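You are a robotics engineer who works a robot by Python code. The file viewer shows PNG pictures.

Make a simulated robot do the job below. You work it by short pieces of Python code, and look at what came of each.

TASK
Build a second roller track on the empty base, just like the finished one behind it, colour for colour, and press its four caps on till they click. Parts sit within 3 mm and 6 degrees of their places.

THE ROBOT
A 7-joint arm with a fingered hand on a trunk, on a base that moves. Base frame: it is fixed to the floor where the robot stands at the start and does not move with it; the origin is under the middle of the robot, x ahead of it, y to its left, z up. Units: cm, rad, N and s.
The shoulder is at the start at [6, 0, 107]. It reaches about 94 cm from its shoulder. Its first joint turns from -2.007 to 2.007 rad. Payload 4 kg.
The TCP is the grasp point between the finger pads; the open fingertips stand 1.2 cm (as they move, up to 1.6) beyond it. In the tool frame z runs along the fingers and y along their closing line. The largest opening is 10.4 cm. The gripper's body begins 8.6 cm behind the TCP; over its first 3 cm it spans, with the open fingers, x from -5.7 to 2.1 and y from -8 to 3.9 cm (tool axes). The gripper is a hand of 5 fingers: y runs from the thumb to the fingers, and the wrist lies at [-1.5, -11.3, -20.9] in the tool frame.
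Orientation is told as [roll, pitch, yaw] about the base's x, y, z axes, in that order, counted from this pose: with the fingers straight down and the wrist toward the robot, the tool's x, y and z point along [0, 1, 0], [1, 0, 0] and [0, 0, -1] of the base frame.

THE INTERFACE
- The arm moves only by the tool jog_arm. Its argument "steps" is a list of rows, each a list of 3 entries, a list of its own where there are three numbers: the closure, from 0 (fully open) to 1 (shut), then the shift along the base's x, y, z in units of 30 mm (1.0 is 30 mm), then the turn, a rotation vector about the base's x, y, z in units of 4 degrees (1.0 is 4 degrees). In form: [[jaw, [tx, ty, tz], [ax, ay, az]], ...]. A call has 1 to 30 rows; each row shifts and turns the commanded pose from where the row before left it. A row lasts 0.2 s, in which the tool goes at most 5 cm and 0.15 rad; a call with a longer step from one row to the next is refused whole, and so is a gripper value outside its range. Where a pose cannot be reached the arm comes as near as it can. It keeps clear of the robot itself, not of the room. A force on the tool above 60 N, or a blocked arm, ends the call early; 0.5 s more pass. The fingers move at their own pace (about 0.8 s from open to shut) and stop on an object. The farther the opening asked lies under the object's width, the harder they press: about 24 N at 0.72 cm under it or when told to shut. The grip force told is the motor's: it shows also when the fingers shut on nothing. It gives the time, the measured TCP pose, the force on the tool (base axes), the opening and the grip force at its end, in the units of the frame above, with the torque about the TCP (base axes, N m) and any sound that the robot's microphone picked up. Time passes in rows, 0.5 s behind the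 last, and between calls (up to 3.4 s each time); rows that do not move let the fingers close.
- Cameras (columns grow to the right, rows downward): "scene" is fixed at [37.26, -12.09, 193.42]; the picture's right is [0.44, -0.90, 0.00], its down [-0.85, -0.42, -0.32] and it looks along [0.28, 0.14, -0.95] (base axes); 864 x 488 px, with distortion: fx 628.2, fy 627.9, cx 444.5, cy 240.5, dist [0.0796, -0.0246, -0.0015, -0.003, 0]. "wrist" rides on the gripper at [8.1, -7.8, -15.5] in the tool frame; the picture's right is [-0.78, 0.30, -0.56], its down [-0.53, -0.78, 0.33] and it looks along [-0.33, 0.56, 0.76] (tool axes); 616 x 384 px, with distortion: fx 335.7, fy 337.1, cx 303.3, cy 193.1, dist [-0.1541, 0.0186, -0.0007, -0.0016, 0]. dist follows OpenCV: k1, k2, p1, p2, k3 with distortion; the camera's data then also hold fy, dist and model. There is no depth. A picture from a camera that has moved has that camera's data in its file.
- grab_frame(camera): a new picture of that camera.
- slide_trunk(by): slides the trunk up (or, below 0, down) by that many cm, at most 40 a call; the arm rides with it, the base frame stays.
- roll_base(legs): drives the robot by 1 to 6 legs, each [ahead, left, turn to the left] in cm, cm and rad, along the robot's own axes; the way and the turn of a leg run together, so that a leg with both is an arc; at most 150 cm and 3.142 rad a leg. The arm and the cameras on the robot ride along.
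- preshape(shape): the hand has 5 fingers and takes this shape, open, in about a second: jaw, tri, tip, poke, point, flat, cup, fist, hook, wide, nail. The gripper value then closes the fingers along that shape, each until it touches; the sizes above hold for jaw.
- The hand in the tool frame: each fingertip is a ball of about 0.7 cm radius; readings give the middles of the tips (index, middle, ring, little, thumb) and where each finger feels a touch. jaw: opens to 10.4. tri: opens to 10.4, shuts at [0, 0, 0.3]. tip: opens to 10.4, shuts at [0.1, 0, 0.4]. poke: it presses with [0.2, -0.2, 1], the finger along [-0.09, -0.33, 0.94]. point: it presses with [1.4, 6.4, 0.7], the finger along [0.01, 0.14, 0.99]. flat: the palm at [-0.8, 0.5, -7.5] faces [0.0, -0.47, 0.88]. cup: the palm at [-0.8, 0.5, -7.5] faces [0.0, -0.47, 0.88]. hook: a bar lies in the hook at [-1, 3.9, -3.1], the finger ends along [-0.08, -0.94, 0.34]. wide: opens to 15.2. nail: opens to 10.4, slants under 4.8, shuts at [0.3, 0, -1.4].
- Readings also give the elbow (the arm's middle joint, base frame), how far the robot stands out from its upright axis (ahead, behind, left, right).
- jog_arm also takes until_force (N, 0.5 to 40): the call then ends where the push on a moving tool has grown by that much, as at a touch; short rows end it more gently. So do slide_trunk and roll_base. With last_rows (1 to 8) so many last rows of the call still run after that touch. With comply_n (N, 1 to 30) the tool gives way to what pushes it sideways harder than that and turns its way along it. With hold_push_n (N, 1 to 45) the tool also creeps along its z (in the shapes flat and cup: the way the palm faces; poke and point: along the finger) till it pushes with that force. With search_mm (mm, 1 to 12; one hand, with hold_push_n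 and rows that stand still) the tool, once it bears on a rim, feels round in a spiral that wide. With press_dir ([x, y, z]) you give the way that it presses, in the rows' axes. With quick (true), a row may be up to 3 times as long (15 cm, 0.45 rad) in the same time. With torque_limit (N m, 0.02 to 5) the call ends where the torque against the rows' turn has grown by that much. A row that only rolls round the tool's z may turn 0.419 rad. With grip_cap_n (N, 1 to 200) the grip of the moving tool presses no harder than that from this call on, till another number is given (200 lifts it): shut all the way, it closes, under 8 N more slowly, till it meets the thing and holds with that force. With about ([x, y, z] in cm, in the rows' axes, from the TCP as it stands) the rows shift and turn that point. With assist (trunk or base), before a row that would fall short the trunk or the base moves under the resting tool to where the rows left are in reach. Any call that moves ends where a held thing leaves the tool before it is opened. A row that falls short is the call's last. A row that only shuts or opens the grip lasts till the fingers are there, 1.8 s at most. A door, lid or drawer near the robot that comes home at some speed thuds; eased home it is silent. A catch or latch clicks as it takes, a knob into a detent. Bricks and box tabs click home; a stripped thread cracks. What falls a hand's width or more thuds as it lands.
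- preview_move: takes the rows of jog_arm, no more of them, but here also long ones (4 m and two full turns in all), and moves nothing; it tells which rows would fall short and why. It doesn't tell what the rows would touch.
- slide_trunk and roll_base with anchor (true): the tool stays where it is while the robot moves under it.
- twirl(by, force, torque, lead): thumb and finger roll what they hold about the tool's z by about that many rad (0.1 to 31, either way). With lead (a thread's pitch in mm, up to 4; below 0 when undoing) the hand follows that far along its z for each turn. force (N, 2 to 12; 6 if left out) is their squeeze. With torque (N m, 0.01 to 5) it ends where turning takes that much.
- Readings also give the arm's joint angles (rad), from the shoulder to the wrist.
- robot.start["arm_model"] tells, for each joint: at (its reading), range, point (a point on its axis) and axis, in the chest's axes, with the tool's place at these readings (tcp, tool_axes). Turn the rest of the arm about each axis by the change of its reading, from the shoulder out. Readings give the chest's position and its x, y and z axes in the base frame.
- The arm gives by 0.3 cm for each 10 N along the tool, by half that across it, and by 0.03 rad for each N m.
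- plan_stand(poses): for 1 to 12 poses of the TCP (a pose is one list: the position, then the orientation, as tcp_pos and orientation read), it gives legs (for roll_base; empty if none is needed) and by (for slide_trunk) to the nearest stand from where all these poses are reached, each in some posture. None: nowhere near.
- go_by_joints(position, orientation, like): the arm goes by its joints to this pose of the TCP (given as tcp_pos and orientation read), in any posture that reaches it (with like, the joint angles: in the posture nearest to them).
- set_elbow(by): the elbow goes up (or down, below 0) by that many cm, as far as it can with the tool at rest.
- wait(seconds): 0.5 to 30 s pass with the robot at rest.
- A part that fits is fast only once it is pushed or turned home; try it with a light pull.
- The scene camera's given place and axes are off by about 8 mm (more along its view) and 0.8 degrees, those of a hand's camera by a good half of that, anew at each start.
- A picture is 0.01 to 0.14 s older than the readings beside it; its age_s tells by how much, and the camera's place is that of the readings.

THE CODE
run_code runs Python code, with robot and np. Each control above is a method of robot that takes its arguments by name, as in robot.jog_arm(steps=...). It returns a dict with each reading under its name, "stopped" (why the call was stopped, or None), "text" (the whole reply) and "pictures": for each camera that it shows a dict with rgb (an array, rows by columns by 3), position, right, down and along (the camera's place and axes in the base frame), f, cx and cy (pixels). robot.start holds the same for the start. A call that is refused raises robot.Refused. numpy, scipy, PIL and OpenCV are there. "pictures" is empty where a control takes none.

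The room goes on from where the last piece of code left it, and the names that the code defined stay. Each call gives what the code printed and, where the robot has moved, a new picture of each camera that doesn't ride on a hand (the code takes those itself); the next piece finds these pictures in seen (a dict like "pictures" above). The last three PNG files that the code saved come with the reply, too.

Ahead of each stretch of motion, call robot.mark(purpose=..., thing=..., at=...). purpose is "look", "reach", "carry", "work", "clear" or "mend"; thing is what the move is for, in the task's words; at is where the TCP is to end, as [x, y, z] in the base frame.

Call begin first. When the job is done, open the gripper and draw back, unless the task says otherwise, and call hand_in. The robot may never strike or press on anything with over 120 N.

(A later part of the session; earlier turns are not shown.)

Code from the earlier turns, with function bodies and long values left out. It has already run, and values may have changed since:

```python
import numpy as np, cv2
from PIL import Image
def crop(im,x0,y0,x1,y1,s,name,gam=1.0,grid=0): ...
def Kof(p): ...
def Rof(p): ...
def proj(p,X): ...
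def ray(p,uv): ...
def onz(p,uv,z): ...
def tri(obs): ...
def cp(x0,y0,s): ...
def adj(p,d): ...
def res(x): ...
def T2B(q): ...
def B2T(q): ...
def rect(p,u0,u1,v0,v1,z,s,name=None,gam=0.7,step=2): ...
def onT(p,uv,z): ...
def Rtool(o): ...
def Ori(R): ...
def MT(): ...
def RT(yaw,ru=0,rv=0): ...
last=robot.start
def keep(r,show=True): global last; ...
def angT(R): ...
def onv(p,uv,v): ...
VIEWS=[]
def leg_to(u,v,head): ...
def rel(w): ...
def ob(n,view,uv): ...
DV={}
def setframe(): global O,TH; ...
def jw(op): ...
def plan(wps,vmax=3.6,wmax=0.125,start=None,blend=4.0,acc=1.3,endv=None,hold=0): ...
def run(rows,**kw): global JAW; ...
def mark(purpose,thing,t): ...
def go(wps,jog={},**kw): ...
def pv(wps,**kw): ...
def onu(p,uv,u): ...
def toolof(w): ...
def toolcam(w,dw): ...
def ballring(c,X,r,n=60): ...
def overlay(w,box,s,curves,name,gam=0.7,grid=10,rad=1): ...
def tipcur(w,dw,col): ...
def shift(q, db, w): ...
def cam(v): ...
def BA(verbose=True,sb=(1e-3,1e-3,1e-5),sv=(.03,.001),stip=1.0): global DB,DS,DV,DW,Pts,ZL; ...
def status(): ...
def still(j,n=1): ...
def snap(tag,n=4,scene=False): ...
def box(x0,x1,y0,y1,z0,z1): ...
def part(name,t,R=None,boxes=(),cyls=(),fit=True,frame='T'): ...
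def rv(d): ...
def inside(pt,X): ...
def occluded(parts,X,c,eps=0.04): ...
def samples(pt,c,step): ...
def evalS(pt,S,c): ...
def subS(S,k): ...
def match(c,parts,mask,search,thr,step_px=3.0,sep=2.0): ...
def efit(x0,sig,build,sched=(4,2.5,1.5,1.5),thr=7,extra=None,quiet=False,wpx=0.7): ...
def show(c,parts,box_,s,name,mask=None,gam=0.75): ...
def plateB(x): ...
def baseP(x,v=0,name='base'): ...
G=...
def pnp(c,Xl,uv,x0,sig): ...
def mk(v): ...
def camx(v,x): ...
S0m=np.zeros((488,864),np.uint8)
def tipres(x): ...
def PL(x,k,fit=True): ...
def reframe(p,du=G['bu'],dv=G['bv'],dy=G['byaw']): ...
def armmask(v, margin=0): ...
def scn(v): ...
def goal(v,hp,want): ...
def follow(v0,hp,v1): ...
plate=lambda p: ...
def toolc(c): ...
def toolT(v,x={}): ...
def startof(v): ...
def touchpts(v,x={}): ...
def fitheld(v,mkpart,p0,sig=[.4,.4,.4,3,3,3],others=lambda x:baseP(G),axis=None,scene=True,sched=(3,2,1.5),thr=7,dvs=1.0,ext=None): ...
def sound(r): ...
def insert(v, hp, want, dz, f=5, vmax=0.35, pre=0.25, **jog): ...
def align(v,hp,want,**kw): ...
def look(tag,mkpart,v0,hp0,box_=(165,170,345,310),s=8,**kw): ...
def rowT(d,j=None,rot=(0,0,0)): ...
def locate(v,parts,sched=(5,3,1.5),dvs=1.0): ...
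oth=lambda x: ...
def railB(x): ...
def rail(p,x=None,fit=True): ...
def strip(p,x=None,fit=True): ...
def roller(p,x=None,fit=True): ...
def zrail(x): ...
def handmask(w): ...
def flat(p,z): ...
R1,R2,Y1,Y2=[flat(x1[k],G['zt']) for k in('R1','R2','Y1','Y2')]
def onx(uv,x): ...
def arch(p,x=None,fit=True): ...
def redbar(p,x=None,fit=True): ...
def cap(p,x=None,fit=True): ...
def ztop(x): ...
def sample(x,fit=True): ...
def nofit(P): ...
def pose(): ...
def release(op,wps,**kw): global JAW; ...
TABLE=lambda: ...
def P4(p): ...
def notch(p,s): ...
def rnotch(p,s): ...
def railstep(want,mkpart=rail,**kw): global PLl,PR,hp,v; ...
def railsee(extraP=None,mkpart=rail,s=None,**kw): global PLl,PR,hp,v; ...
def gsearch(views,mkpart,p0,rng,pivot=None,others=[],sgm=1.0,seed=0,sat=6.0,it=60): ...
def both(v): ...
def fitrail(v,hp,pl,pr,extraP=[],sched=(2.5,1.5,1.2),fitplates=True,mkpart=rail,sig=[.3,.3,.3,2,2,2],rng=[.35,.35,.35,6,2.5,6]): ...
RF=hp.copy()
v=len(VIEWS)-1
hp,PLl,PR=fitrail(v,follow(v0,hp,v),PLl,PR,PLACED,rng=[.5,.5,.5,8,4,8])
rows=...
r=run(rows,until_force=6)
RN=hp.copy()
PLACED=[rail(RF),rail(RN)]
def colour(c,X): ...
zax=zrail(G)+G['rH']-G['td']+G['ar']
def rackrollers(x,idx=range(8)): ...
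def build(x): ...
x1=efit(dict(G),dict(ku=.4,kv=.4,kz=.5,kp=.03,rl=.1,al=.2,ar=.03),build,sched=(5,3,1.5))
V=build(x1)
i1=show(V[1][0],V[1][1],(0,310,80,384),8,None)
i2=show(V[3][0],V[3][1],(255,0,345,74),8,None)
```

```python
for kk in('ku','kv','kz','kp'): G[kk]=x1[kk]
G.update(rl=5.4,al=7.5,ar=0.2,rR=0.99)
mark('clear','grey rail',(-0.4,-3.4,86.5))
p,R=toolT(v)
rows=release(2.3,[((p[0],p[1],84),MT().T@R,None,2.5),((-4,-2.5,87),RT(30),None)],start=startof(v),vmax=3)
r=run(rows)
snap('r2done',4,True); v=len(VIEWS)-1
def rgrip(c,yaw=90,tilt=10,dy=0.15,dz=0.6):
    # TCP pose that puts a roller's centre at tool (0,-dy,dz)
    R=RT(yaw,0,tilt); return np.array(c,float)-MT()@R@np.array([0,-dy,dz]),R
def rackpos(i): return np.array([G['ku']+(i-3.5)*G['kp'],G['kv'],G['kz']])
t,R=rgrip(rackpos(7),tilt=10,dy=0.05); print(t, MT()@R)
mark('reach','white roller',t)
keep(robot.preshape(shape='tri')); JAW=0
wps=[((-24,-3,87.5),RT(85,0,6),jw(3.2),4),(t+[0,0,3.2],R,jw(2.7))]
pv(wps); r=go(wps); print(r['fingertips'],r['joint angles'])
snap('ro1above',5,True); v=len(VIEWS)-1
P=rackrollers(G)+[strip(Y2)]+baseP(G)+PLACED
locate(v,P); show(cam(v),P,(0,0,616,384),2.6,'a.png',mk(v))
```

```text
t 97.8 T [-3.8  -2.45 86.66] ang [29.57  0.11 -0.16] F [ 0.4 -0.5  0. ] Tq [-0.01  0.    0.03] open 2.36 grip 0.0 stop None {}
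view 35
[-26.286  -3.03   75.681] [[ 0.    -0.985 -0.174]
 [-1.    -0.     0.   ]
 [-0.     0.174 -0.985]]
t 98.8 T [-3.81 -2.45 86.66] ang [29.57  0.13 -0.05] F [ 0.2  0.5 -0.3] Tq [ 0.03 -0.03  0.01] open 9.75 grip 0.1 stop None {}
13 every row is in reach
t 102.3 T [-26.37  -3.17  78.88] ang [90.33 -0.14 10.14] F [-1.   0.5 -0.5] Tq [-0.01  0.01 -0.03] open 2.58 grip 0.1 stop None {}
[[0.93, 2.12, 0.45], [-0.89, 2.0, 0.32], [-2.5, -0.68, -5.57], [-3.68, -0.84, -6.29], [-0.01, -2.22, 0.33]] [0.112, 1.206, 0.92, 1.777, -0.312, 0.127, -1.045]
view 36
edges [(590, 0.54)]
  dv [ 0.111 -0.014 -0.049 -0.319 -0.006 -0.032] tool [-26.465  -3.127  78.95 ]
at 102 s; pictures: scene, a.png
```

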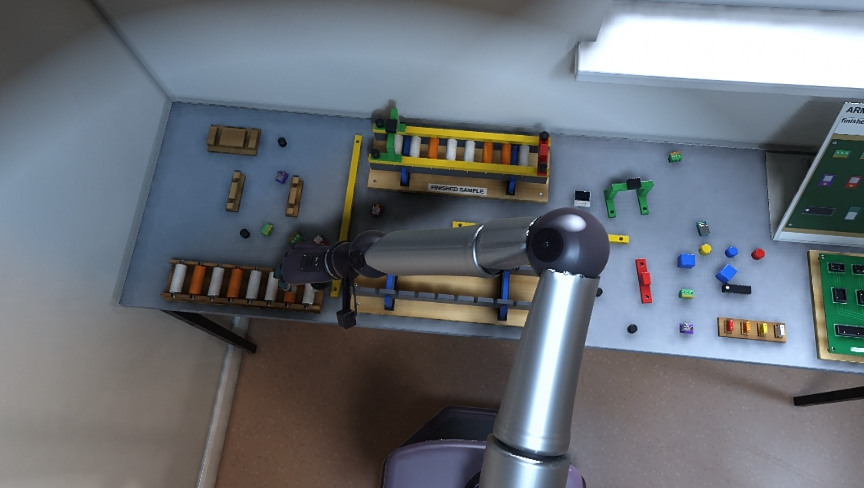

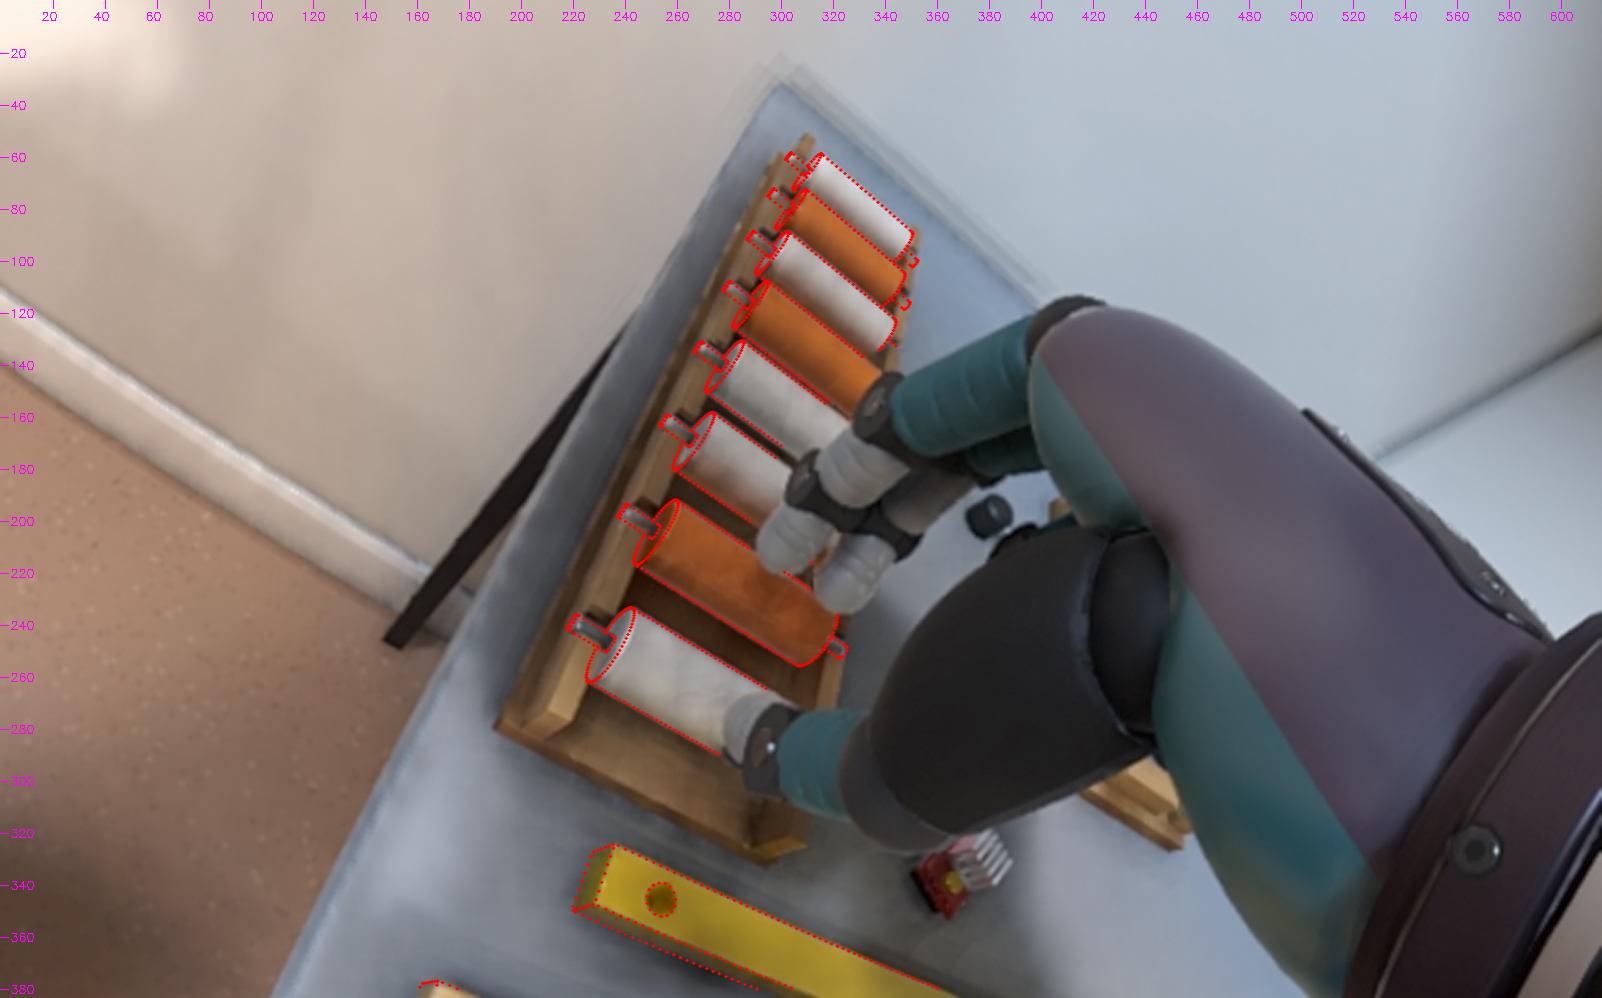

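```python
G.update(kf=73.6,kw=75.3,kb=4.3,kl=14.9,ki=2.95,ko=3.6)
def rackP(x,fit=True): return part('rack',(x['ku'],x['kv'],0),None,[box(-x['kl'],x['kl'],-x['kb'],x['kb'],x['zt'],x['kf'])]+[box(-x['kl'],x['kl'],a,b,x['kf'],x['kw']) for a,b in((-x['ko'],-x['ki']),(x['ki'],x['ko']))],fit=fit)
k='_dv%d'%v
def build(x):
    P=rackrollers(x)+[rackP(x),strip(Y2)]; return [(cam('S'),P,S0m),(camx(v,x),P,mk(v))]+[(cam(kk),P,mk(kk)) for kk in(1,5,13,32)]
x1=efit(dict(G,**{k:DV[v]}),dict(ku=.1,kv=.1,kz=.2,rl=.1,al=.2,ar=.03,rR=.02,kf=.3,kw=.3,kb=.3,kl=.3,ki=.2,ko=.2,**{k:[.08,.08,.08,.002,.002,.002]}),build,sched=(4,3,2,1.5))
V=build(x1); show(V[1][0],V[1][1],(180,140,350,360),6,'a.png',mk(v),0.6); print(x1[k])
```

```text
edges [(399, 0.36), (607, 0.33), (314, 0.25), (179, 0.16), (273, 0.17), (154, 0.7)]
   rR 0.999 +- [0.004]
   rl 5.442 +- [0.014]
   ar 0.197 +- [0.014]
   al 7.42 +- [0.029]
   ku -38.959 +- [0.011]
   kv -3.016 +- [0.007]
   kz 75.041 +- [0.017]
   kf 73.826 +- [0.031]
   kw 75.433 +- [0.027]
   kb 3.975 +- [0.014]
   kl 14.96 +- [0.015]
   ki 2.998 +- [0.012]
   ko 3.593 +- [0.01]
[ 0.128 -0.036 -0.055  0.001  0.001 -0.001]
at 102 s; pictures: a.png
```

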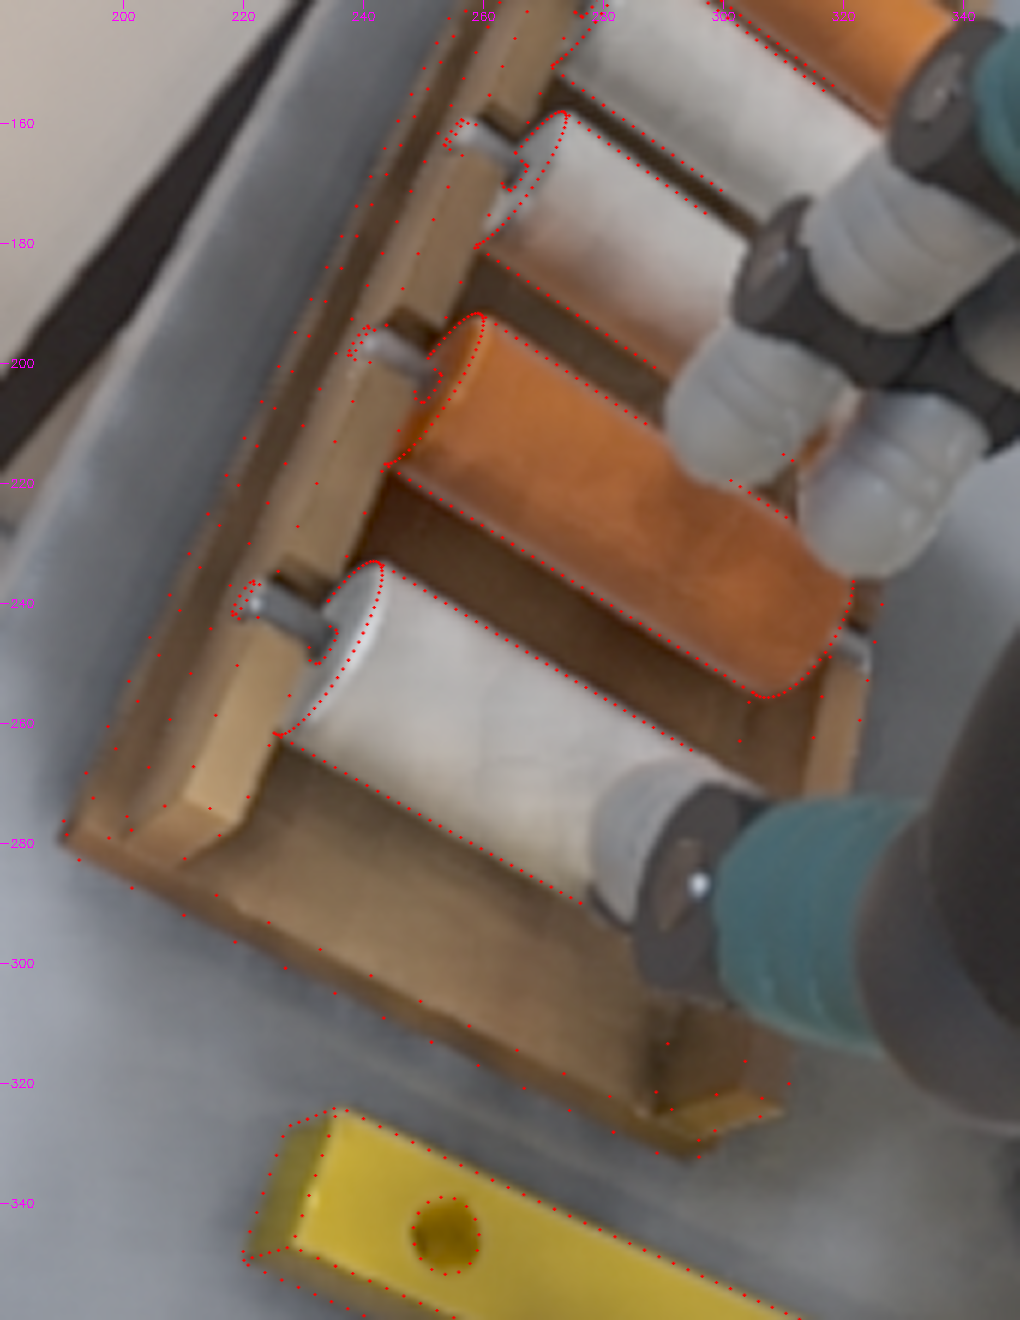

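```python
for kk in 'rR rl ar al ku kv kz kf kw kb kl ki ko'.split(): G[kk]=x1[kk]
DV[v]=x1[k]; G['kf']=73.7
t,R=rgrip(rackpos(7),tilt=10,dy=0.0); print(t,toolT(v)[0])
mark('reach','white roller',t)
r=run(plan([(t+[0,0,1.6],R,jw(2.4),0.8),(t,R,jw(2.4))],start=startof(v),vmax=0.8,acc=0.6),until_force=4); print(r['fingertips'])
snap('ro1pre',5,True); v=len(VIEWS)-1
P=rackrollers(G)+[strip(Y2),rackP(G,False)]
locate(v,P); show(cam(v),P,(200,120,400,340),5,'a.png',mk(v),0.6)
```

```text
[-26.255  -3.016  75.632] [-26.462  -3.127  78.96 ]
t 104.2 T [-26.16  -3.05  75.57] ang [89.91  0.07 10.12] F [ 0.3  1.3 -0.3] Tq [-0.    0.04 -0.03] open 2.4 grip 0.0 stop None {'touch': [None, [-0.8, 3.2, 0.27], None, None, None]}
[[0.95, 2.01, 0.44], [-0.98, 1.88, 0.39], [-2.5, -0.68, -5.57], [-3.68, -0.84, -6.29], [-0.05, -2.04, 0.31]]
view 37
edges [(508, 0.35)]
  dv [ 0.06   0.02   0.075  0.844 -0.042  0.161] tool [-26.215  -3.     75.642]
at 104 s; pictures: scene, a.png
```

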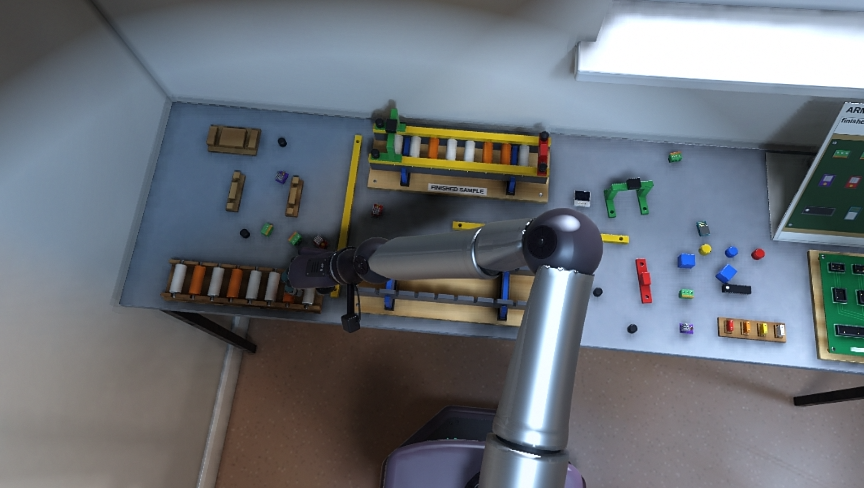

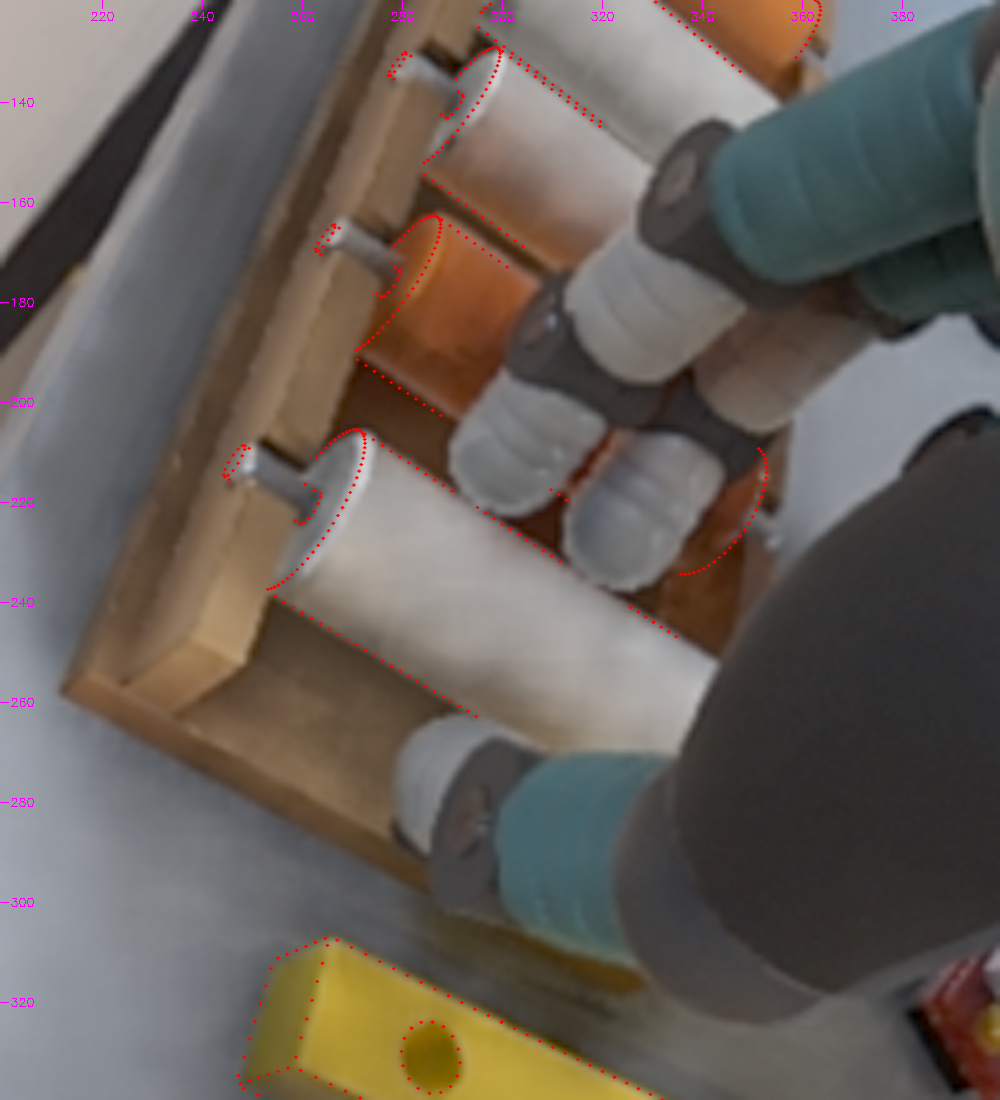

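```python
r=run(still(1.0),grip_cap_n=9); print(r['fingertips'])
snap('ro1grip',5,True); v=len(VIEWS)-1
P=rackrollers(G,range(7))+[strip(Y2),rackP(G,False)]
locate(v,P); show(cam(v),P+rackrollers(G,[7]),(200,120,400,340),5,'a.png',mk(v),0.6)
```

```text
t 105.5 T [-26.19  -3.07  75.52] ang [89.9   0.06 10.12] F [-0.6  0.5  0.9] Tq [ 0.04  0.   -0.03] open 1.52 grip 9.6 stop None {'mean force': [-0.28, 0.72, 0.26], 'touch': [[0.91, 0.99, 0.37], [-0.9, 1.02, 0.43], None, None, [-0.04, -1.03, 0.36]]}
[[0.88, 1.5, 0.43], [-0.95, 1.45, 0.39], [-2.54, -0.68, -6.13], [-3.57, -0.76, -6.66], [0.05, -1.52, 0.3]]
view 38
edges [(436, 0.34)]
  dv [ 0.024  0.036  0.078  0.541 -0.631  0.694] tool [-26.246  -3.02   75.576]
at 106 s; pictures: scene, a.png
```

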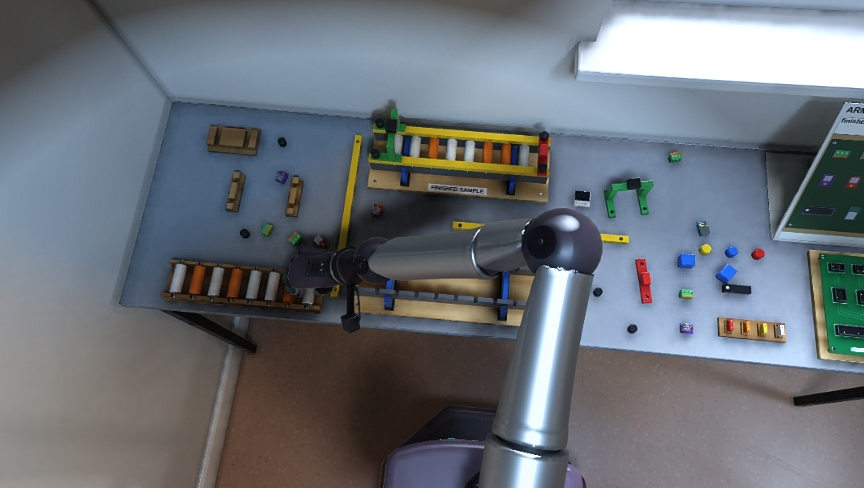

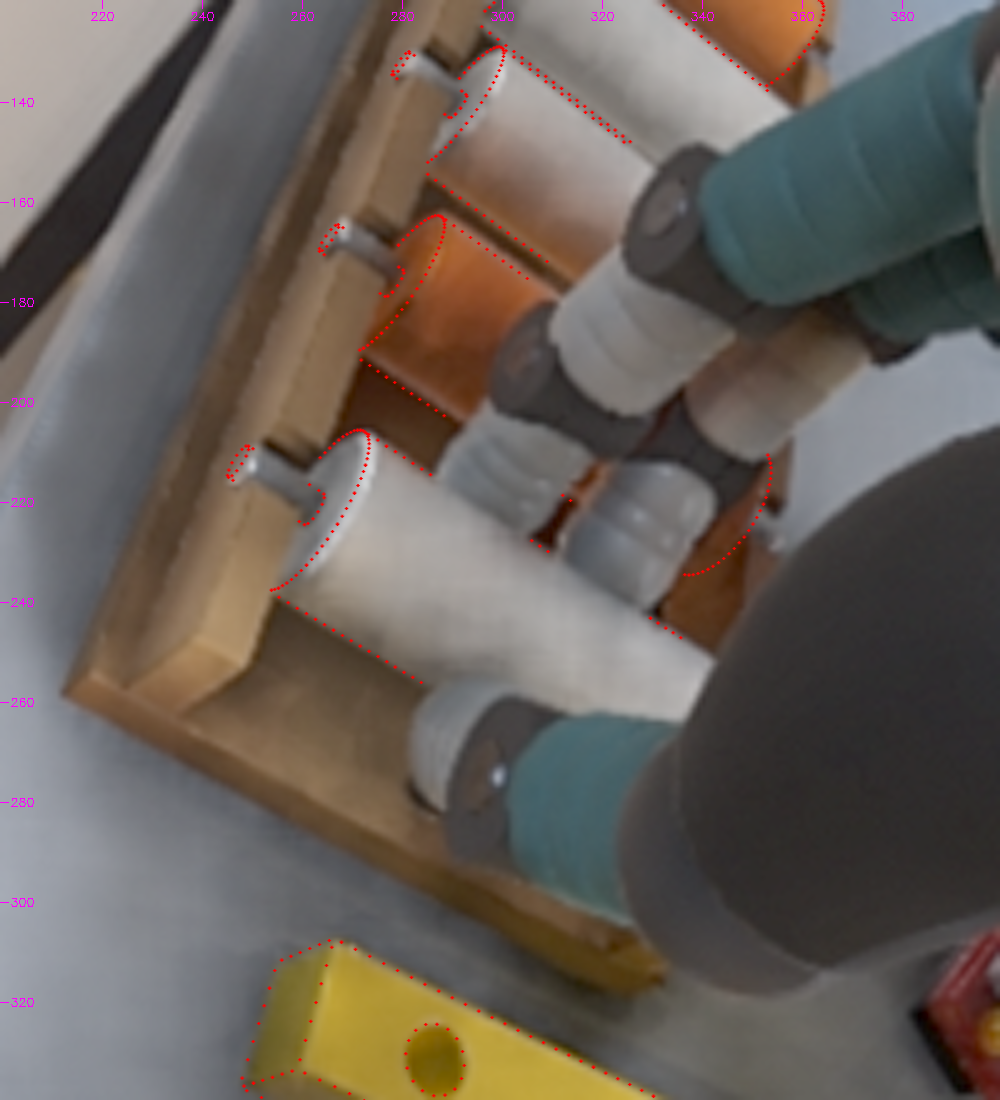

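```python
UC=(RF[0]+RN[0])/2; VC=(RF[1]+RN[1])/2; ZAX=zrail(G)+G['rH']-G['td']+G['ar']; print(UC,VC,ZAX)
def slot(i,z=None): return np.array([UC+(i-3.5)*3.6,VC,ZAX if z is None else z])
INTRACK=[]
def trackP(): return baseP(G)+[plate(PLl),plate(PR),rail(RF),rail(RN)]+[roller(np.r_[slot(i),0,0,0]) for i in INTRACK]
def carry_roller(i,hp,tilt,v,zh=81.85):
    p,R=toolT(v); loc=R.T@(hp[:3]-p); Rn=RT(90,0,tilt); t=slot(i,zh)-MT()@Rn@loc
    mark('carry','roller',slot(i)-MT()@Rn@loc)
    wps=[((p[0]+0.0,p[1],80.5 if p[0]<-33 else 86.6),MT().T@R,None,3)]
    if p[0]<-33: wps.append(((-24,-1.5,86.9),Rn,None,5))
    wps+=[((t[0],t[1],86.9),Rn,None,3.2),(t,Rn,None)]
    return run(plan(wps,start=startof(v)))
def seeroller(hp0,v0,sched=(3,2,1.5),rng=[.3,.3,.3,4,.01,4]):
    global VV
    snap('ro',5,False); v=len(VIEWS)-1; h=follow(v0,hp0,v); h[3:]=axis_only(h[3:]); stat=trackP()
    locate(v,stat+nofit([roller(h)]),sched=(5,3,1.5)); h=follow(v0,hp0,v); h[3:]=axis_only(h[3:])
    h=gsearch([(cam(v),mk(v),1)],roller,h,rng,others=stat,it=30); h[3:]=axis_only(h[3:])
    tp=np.array(touchpts(v)); pT,RTl=toolT(v); want=pT+RTl@LOC
    def extra(x):
        p=x['hp']; a=rv(p[3:])@[0,1,0]; r=[(RTl.T@(p[:3]-want))/[0.12,0.12,0.15]]
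        if len(tp)==3:
            d=tp-p[:3]; d=np.linalg.norm(d-np.outer(d@a,a),axis=1); r.append([((d[0]+d[1])/2-d[2])/0.12])
        return np.concatenate(r)
    x=efit({'hp':h},{'hp':[.3,.3,.3,4,.001,4]},lambda x:[(cam(v),nofit(trackP())+[roller(x['hp'])],mk(v))],sched=sched,extra=extra,thr=6)
    h=x['hp']; print('in hand',RTl.T@(h[:3]-pT)); VV=stat+[roller(h)]
    show(cam(v),VV,(190,130,400,330),6,'a.png',mk(v),0.7); return v,h
def axis_only(r):
    a=rv(r)@[0,1,0]; return np.degrees([np.arcsin(a[2]),0,np.arctan2(-a[0],a[1])])
hp=np.r_[rackpos(7),0,0,0]; p,R=toolT(v); LOC=R.T@(hp[:3]-p); print(LOC)
r=carry_roller(1,hp,13,v); print(r['fingertips'],r['joint angles'])
v,hp=seeroller(hp,v)
```

```text
-0.05537716996589451 0.023585204936836357 80.02441001450939
[-0.004  0.017  0.546]
t 108.5 T [-8.8   0.06 82.38] ang [89.84  0.02 12.97] F [-0.2  1.2 -0.9] Tq [-0.    0.02  0.  ] open 1.48 grip 9.1 stop None {'touch': [[0.99, 0.96, 0.4], [-0.88, 0.96, 0.41], None, None, [0.03, -1.03, 0.27]]}
[[0.81, 1.35, 0.33], [-0.95, 1.45, 0.39], [-2.45, -0.45, -6.49], [-3.69, -0.58, -7.1], [0.05, -1.52, 0.3]] [0.705, 1.237, 1.091, 1.92, -0.316, 0.419, -1.358]
view 39
edges [(676, 0.43)]
  dv [-0.014  0.04  -0.075  3.169 -2.539 -0.342] tool [-8.776  0.108 82.458]
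search -0.817 from -0.788 [-0.02  0.1  -0.05  1.6   0.   -0.32]
edges [(83, 0.31)]
   hp [-8.882  0.162 81.913  0.907  0.    -0.529] +- [0.049 0.024 0.057 0.482 0.001 0.442]
in hand [-0.053 -0.018  0.555]
at 108 s; pictures: scene, a.png
```

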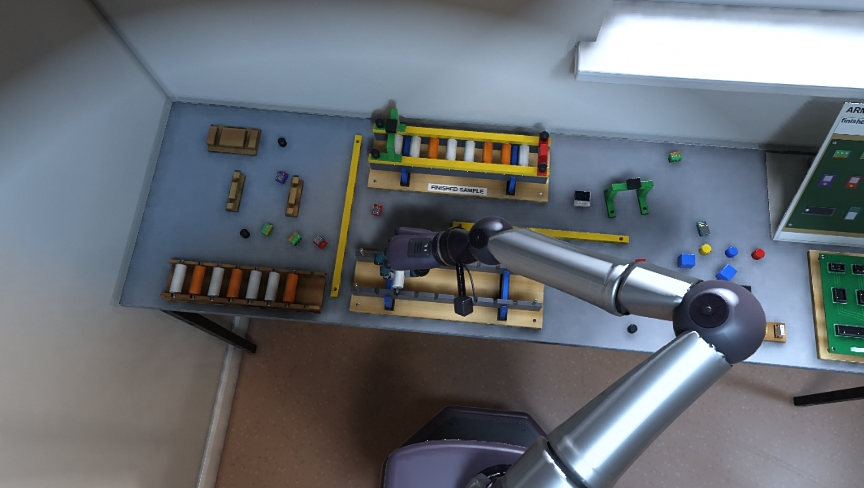

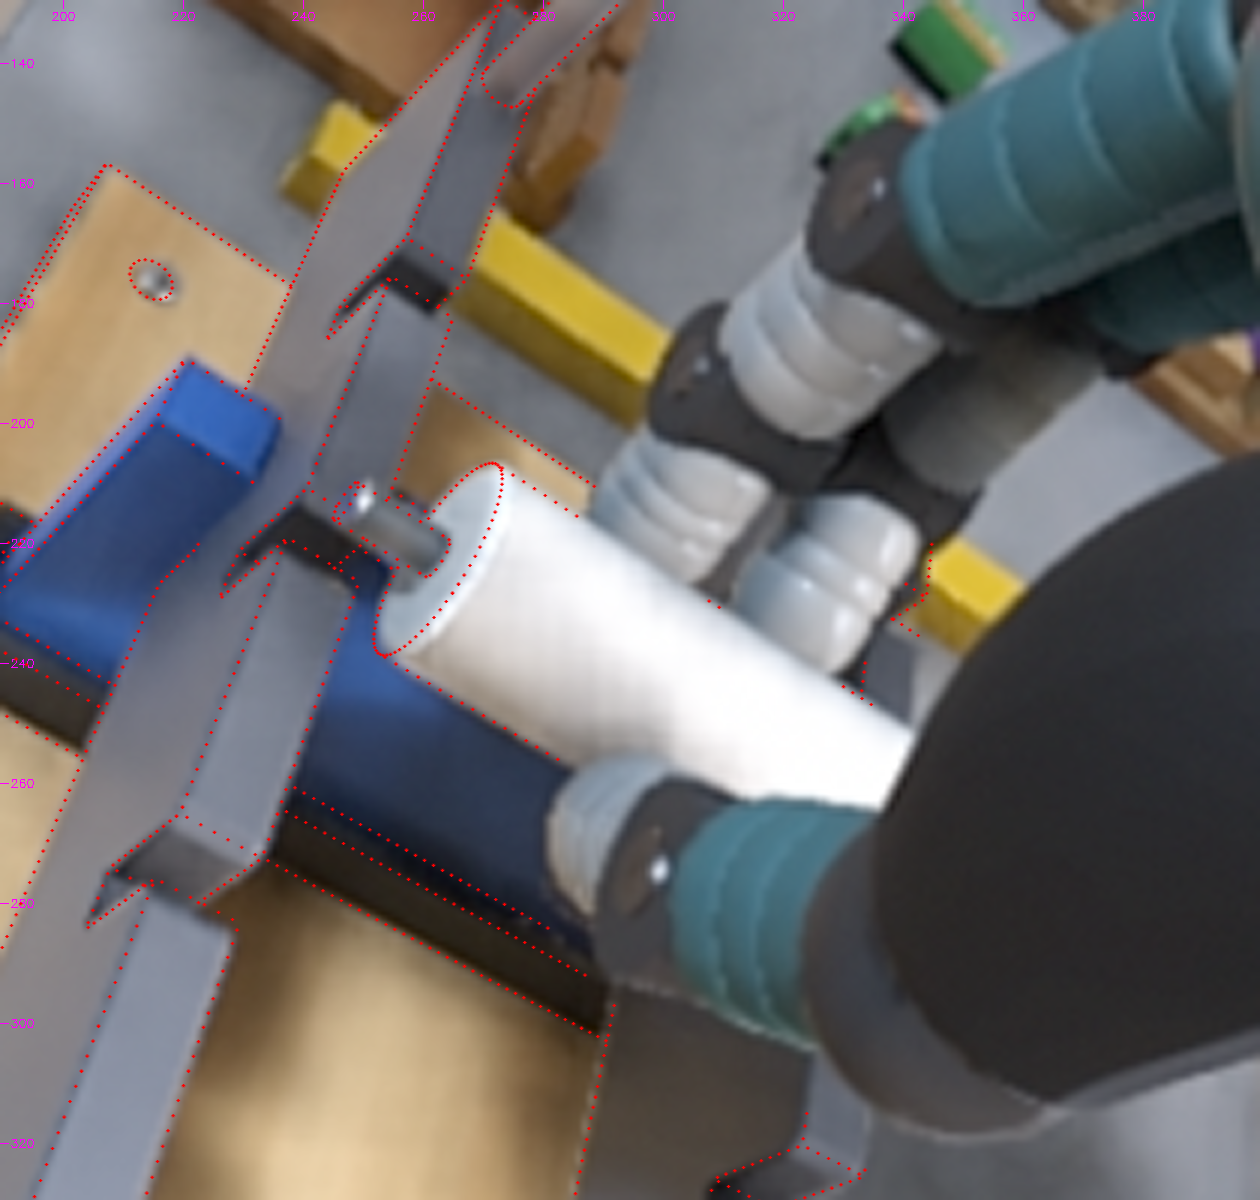

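```python
def put_roller(i,hp,v,zend=None,f=3.5):
    s=slot(i); w1=np.r_[s[:2],max(hp[2]-0.45,81.5),0,0,0]; t1,R=goal(v,hp,w1); t2=t1+[0,0,(ZAX-0.06 if zend is None else zend)-w1[2]]
    rows=plan([(t1,R,None)],start=startof(v),vmax=0.5,wmax=0.03,acc=0.5)
    n=int(np.ceil((t1[2]-t2[2])/0.36)); rows+=[rowT((0,0,(t2[2]-t1[2])/n))]*n
    r=run(rows,until_force=f); print(sound(r)); return r
r=put_roller(1,hp,v)
v,hp=seeroller(hp,v)
```

```text
t 110.8 T [-8.95 -0.17 80.53] ang [90.55 -1.02 12.79] F [ 0.6  0.2 -0.4] Tq [-0.01 -0.03 -0.01] open 1.48 grip 9.4 stop stopped in row 7: the force on the tool changed by as much as was asked; the commanded pose now lies on the row's line, as far along as the tool got {'touch': [[0.9, 0.88, 0.33], [-0.87, 0.85, 0.51], None, None, [-0.01, -1.07, 0.23]]}
["stopped in row 7: the force on the tool changed by as much as was asked; the commanded pose now lies on the row's line, as far along as the tool got"]
view 40
edges [(696, 0.49)]
  dv [ 0.069  0.006 -0.097  2.247 -3.905 -1.299] tool [-8.979 -0.065 80.657]
search -0.855 from -0.838 [ 0.03  0.09  0.    2.33  0.   -1.97]
edges [(45, 0.23)]
   hp [-9.005  0.05  80.162  2.923  0.    -2.977] +- [0.048 0.025 0.056 0.726 0.001 0.692]
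in hand [-0.122 -0.086  0.487]
at 111 s; pictures: scene, a.png
```

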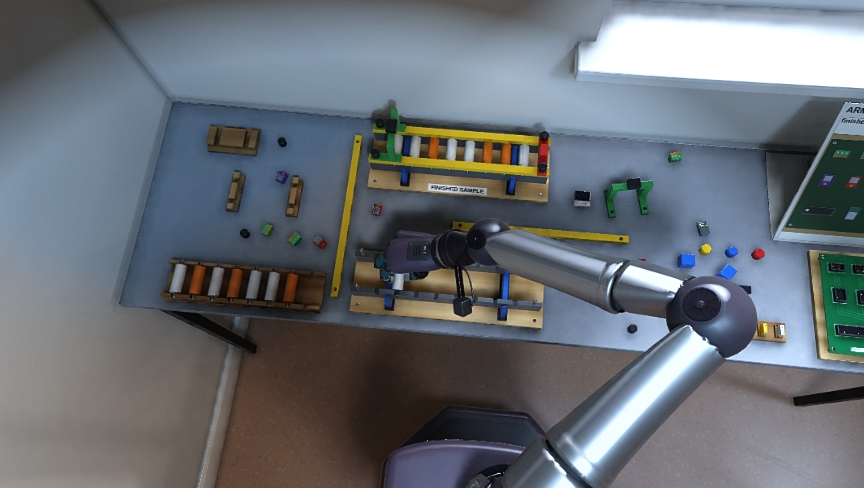

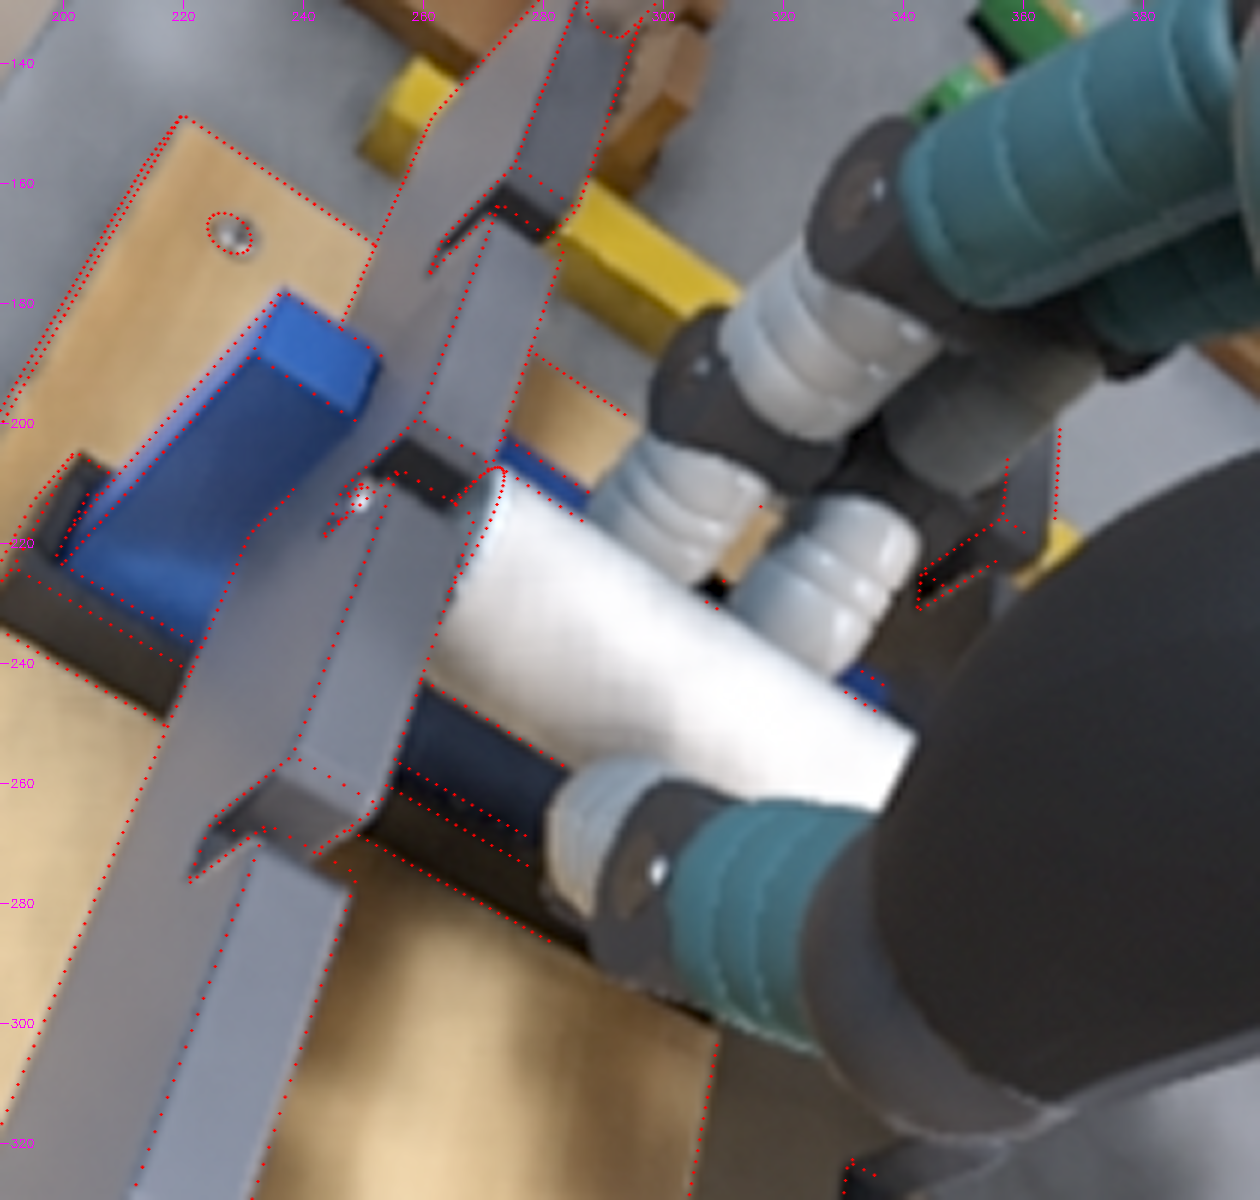

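```python
INTRACK=[1]; INRACK=list(range(7))
def to_rack(i,v,name,op=2.35):
    p,R=toolT(v); t,Rg=rgrip(rackpos(i),tilt=13,dy=0.0,dz=0.62); mark('clear','roller',(p[0],p[1],86.5))
    wps=[((p[0]+0.3,p[1],87.0),MT().T@R,None,3.2)]
    if t[0]<-33: wps+=[((-24,-1.8,87.0),Rg,None,5),((t[0],t[1],82),Rg,None,4)]
    else: wps+=[((t[0],t[1],87.0),Rg,None,4.5)]
    wps+=[(t+[0,0,2.0],Rg,jw(2.4))]
    rows=release(op,wps,start=startof(v)); 
    mark('reach',name,t); run(rows)
    snap('above',4,True); v=len(VIEWS)-1
    P=rackrollers(G,INRACK)+[strip(Y2),rackP(G,False)]; locate(v,P)
    x=efit({'p':np.r_[rackpos(i),0,0,0]},{'p':[.1,.15,.02,.001,.001,1.]},lambda x:[(cam(v),nofit(rackrollers(G,[j for j in INRACK if j!=i])+[rackP(G)])+[roller(x['p'])],mk(v))],sched=(3,1.5))
    c=colour(cam(v),x['p'][:3]+[0.3,-1.8,0.95]); print('colour',c,'orange' if c[0]>1.6*c[2] else 'white')
    show(cam(v),P,(190,110,400,340),4,'b.png',mk(v),0.7); return v,x['p']
def grab_roller(i,v,hp):
    global LOC
    t,Rg=rgrip(hp[:3],tilt=13,dy=0.0,dz=0.62)
    r=run(plan([(t+[0,0,1.2],Rg,jw(2.4),0.5),(t,Rg,jw(2.4))],start=startof(v),vmax=0.6,acc=0.6),until_force=4)
    p=pose()[0]
    if abs(B2T(p)[2]-t[2])>0.35: print('NOT DOWN'); return None
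    r=run(still(1.0),grip_cap_n=9)
    snap('grip',3,False); v=len(VIEWS)-1; INRACK.remove(i)
    locate(v,rackrollers(G,INRACK)+[strip(Y2),rackP(G,len(INRACK)<3)]+[roller(hp)]); p,R=toolT(v); LOC=R.T@(hp[:3]-p); print('LOC',LOC)
    if sum(t is not None for t in r['touch'])<3: print('BAD GRIP'); return None
    return v
v,hp=to_rack(6,v,'orange roller')
```

```text
t 114.7 T [-29.84  -3.2   77.49] ang [90.27 -0.37 13.04] F [ 0.1 -0.5 -0.5] Tq [-0.   -0.01  0.  ] open 2.31 grip 0.1 stop None {}
view 41
edges [(352, 0.47)]
  dv [ 0.096  0.085 -0.037  0.603  0.65   0.74 ] tool [-29.89   -3.085  77.537]
edges [(82, 0.38)]
   p [-30.071  -3.018  75.047   0.      0.      0.293] +- [0.019 0.016 0.02  0.001 0.001 0.337]
colour [120.  50.  18.] orange
at 115 s; pictures: scene, b.png
```

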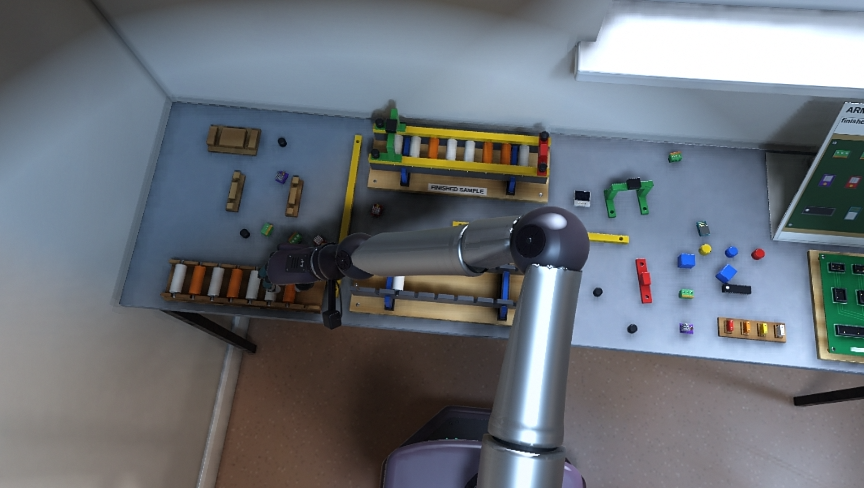

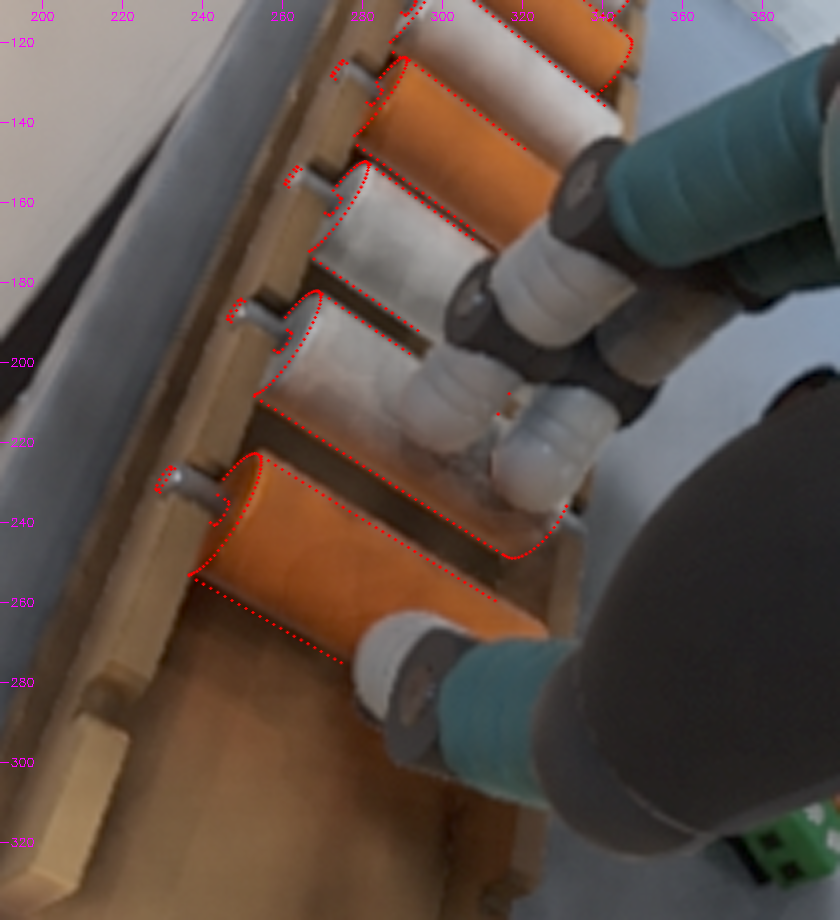

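```python
v=grab_roller(6,v,hp)
if v is not None:
    r=carry_roller(2,hp,15,v,zh=82.4); v,hp=seeroller(hp,v)
```

```text
t 116.1 T [-29.89  -3.03  75.63] ang [89.78  0.24 13.08] F [0.2 0.5 0.6] Tq [-0.01  0.01  0.02] open 2.29 grip 0.1 stop None {'touch': [None, [-0.83, 3.03, 0.52], None, None, None]}
t 117.2 T [-29.84  -3.11  75.63] ang [89.77  0.24 13.09] F [ 0.1 -0.4  0.3] Tq [-0.02  0.03 -0.02] open 1.2 grip 9.4 stop None {'mean force': [-0.19, -0.29, 0.28], 'touch': [[0.95, 0.92, 0.51], [-0.83, 0.96, 0.51], None, None, [-0.03, -1.03, 0.41]]}
view 42
edges [(361, 0.47)]
  dv [0.041 0.052 0.117 1.523 1.275 1.035] tool [-29.963  -2.996  75.629]
LOC [ 0.024 -0.025  0.591]
t 120.6 T [-5.07  0.02 82.99] ang [89.88  0.04 14.94] F [-0.4 -0.1 -0.5] Tq [0.01 0.01 0.01] open 1.3 grip 9.0 stop None {'touch': [[0.92, 0.84, 0.47], [-0.88, 0.94, 0.49], None, None, [0.07, -1.04, 0.44]]}
view 43
edges [(695, 0.41)]
  dv [ 0.105  0.036  0.014  2.302 -1.816 -1.871] tool [-5.21   0.069 83.091]
search -0.782 from -0.744 [ 0.01  0.08 -0.09  2.12  0.   -1.32]
edges [(87, 0.55)]
   hp [-5.322  0.128 82.456  2.513  0.    -0.251] +- [0.053 0.026 0.061 0.499 0.001 0.463]
in hand [-0.059 -0.055  0.643]
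at 121 s; pictures: scene, a.png
```

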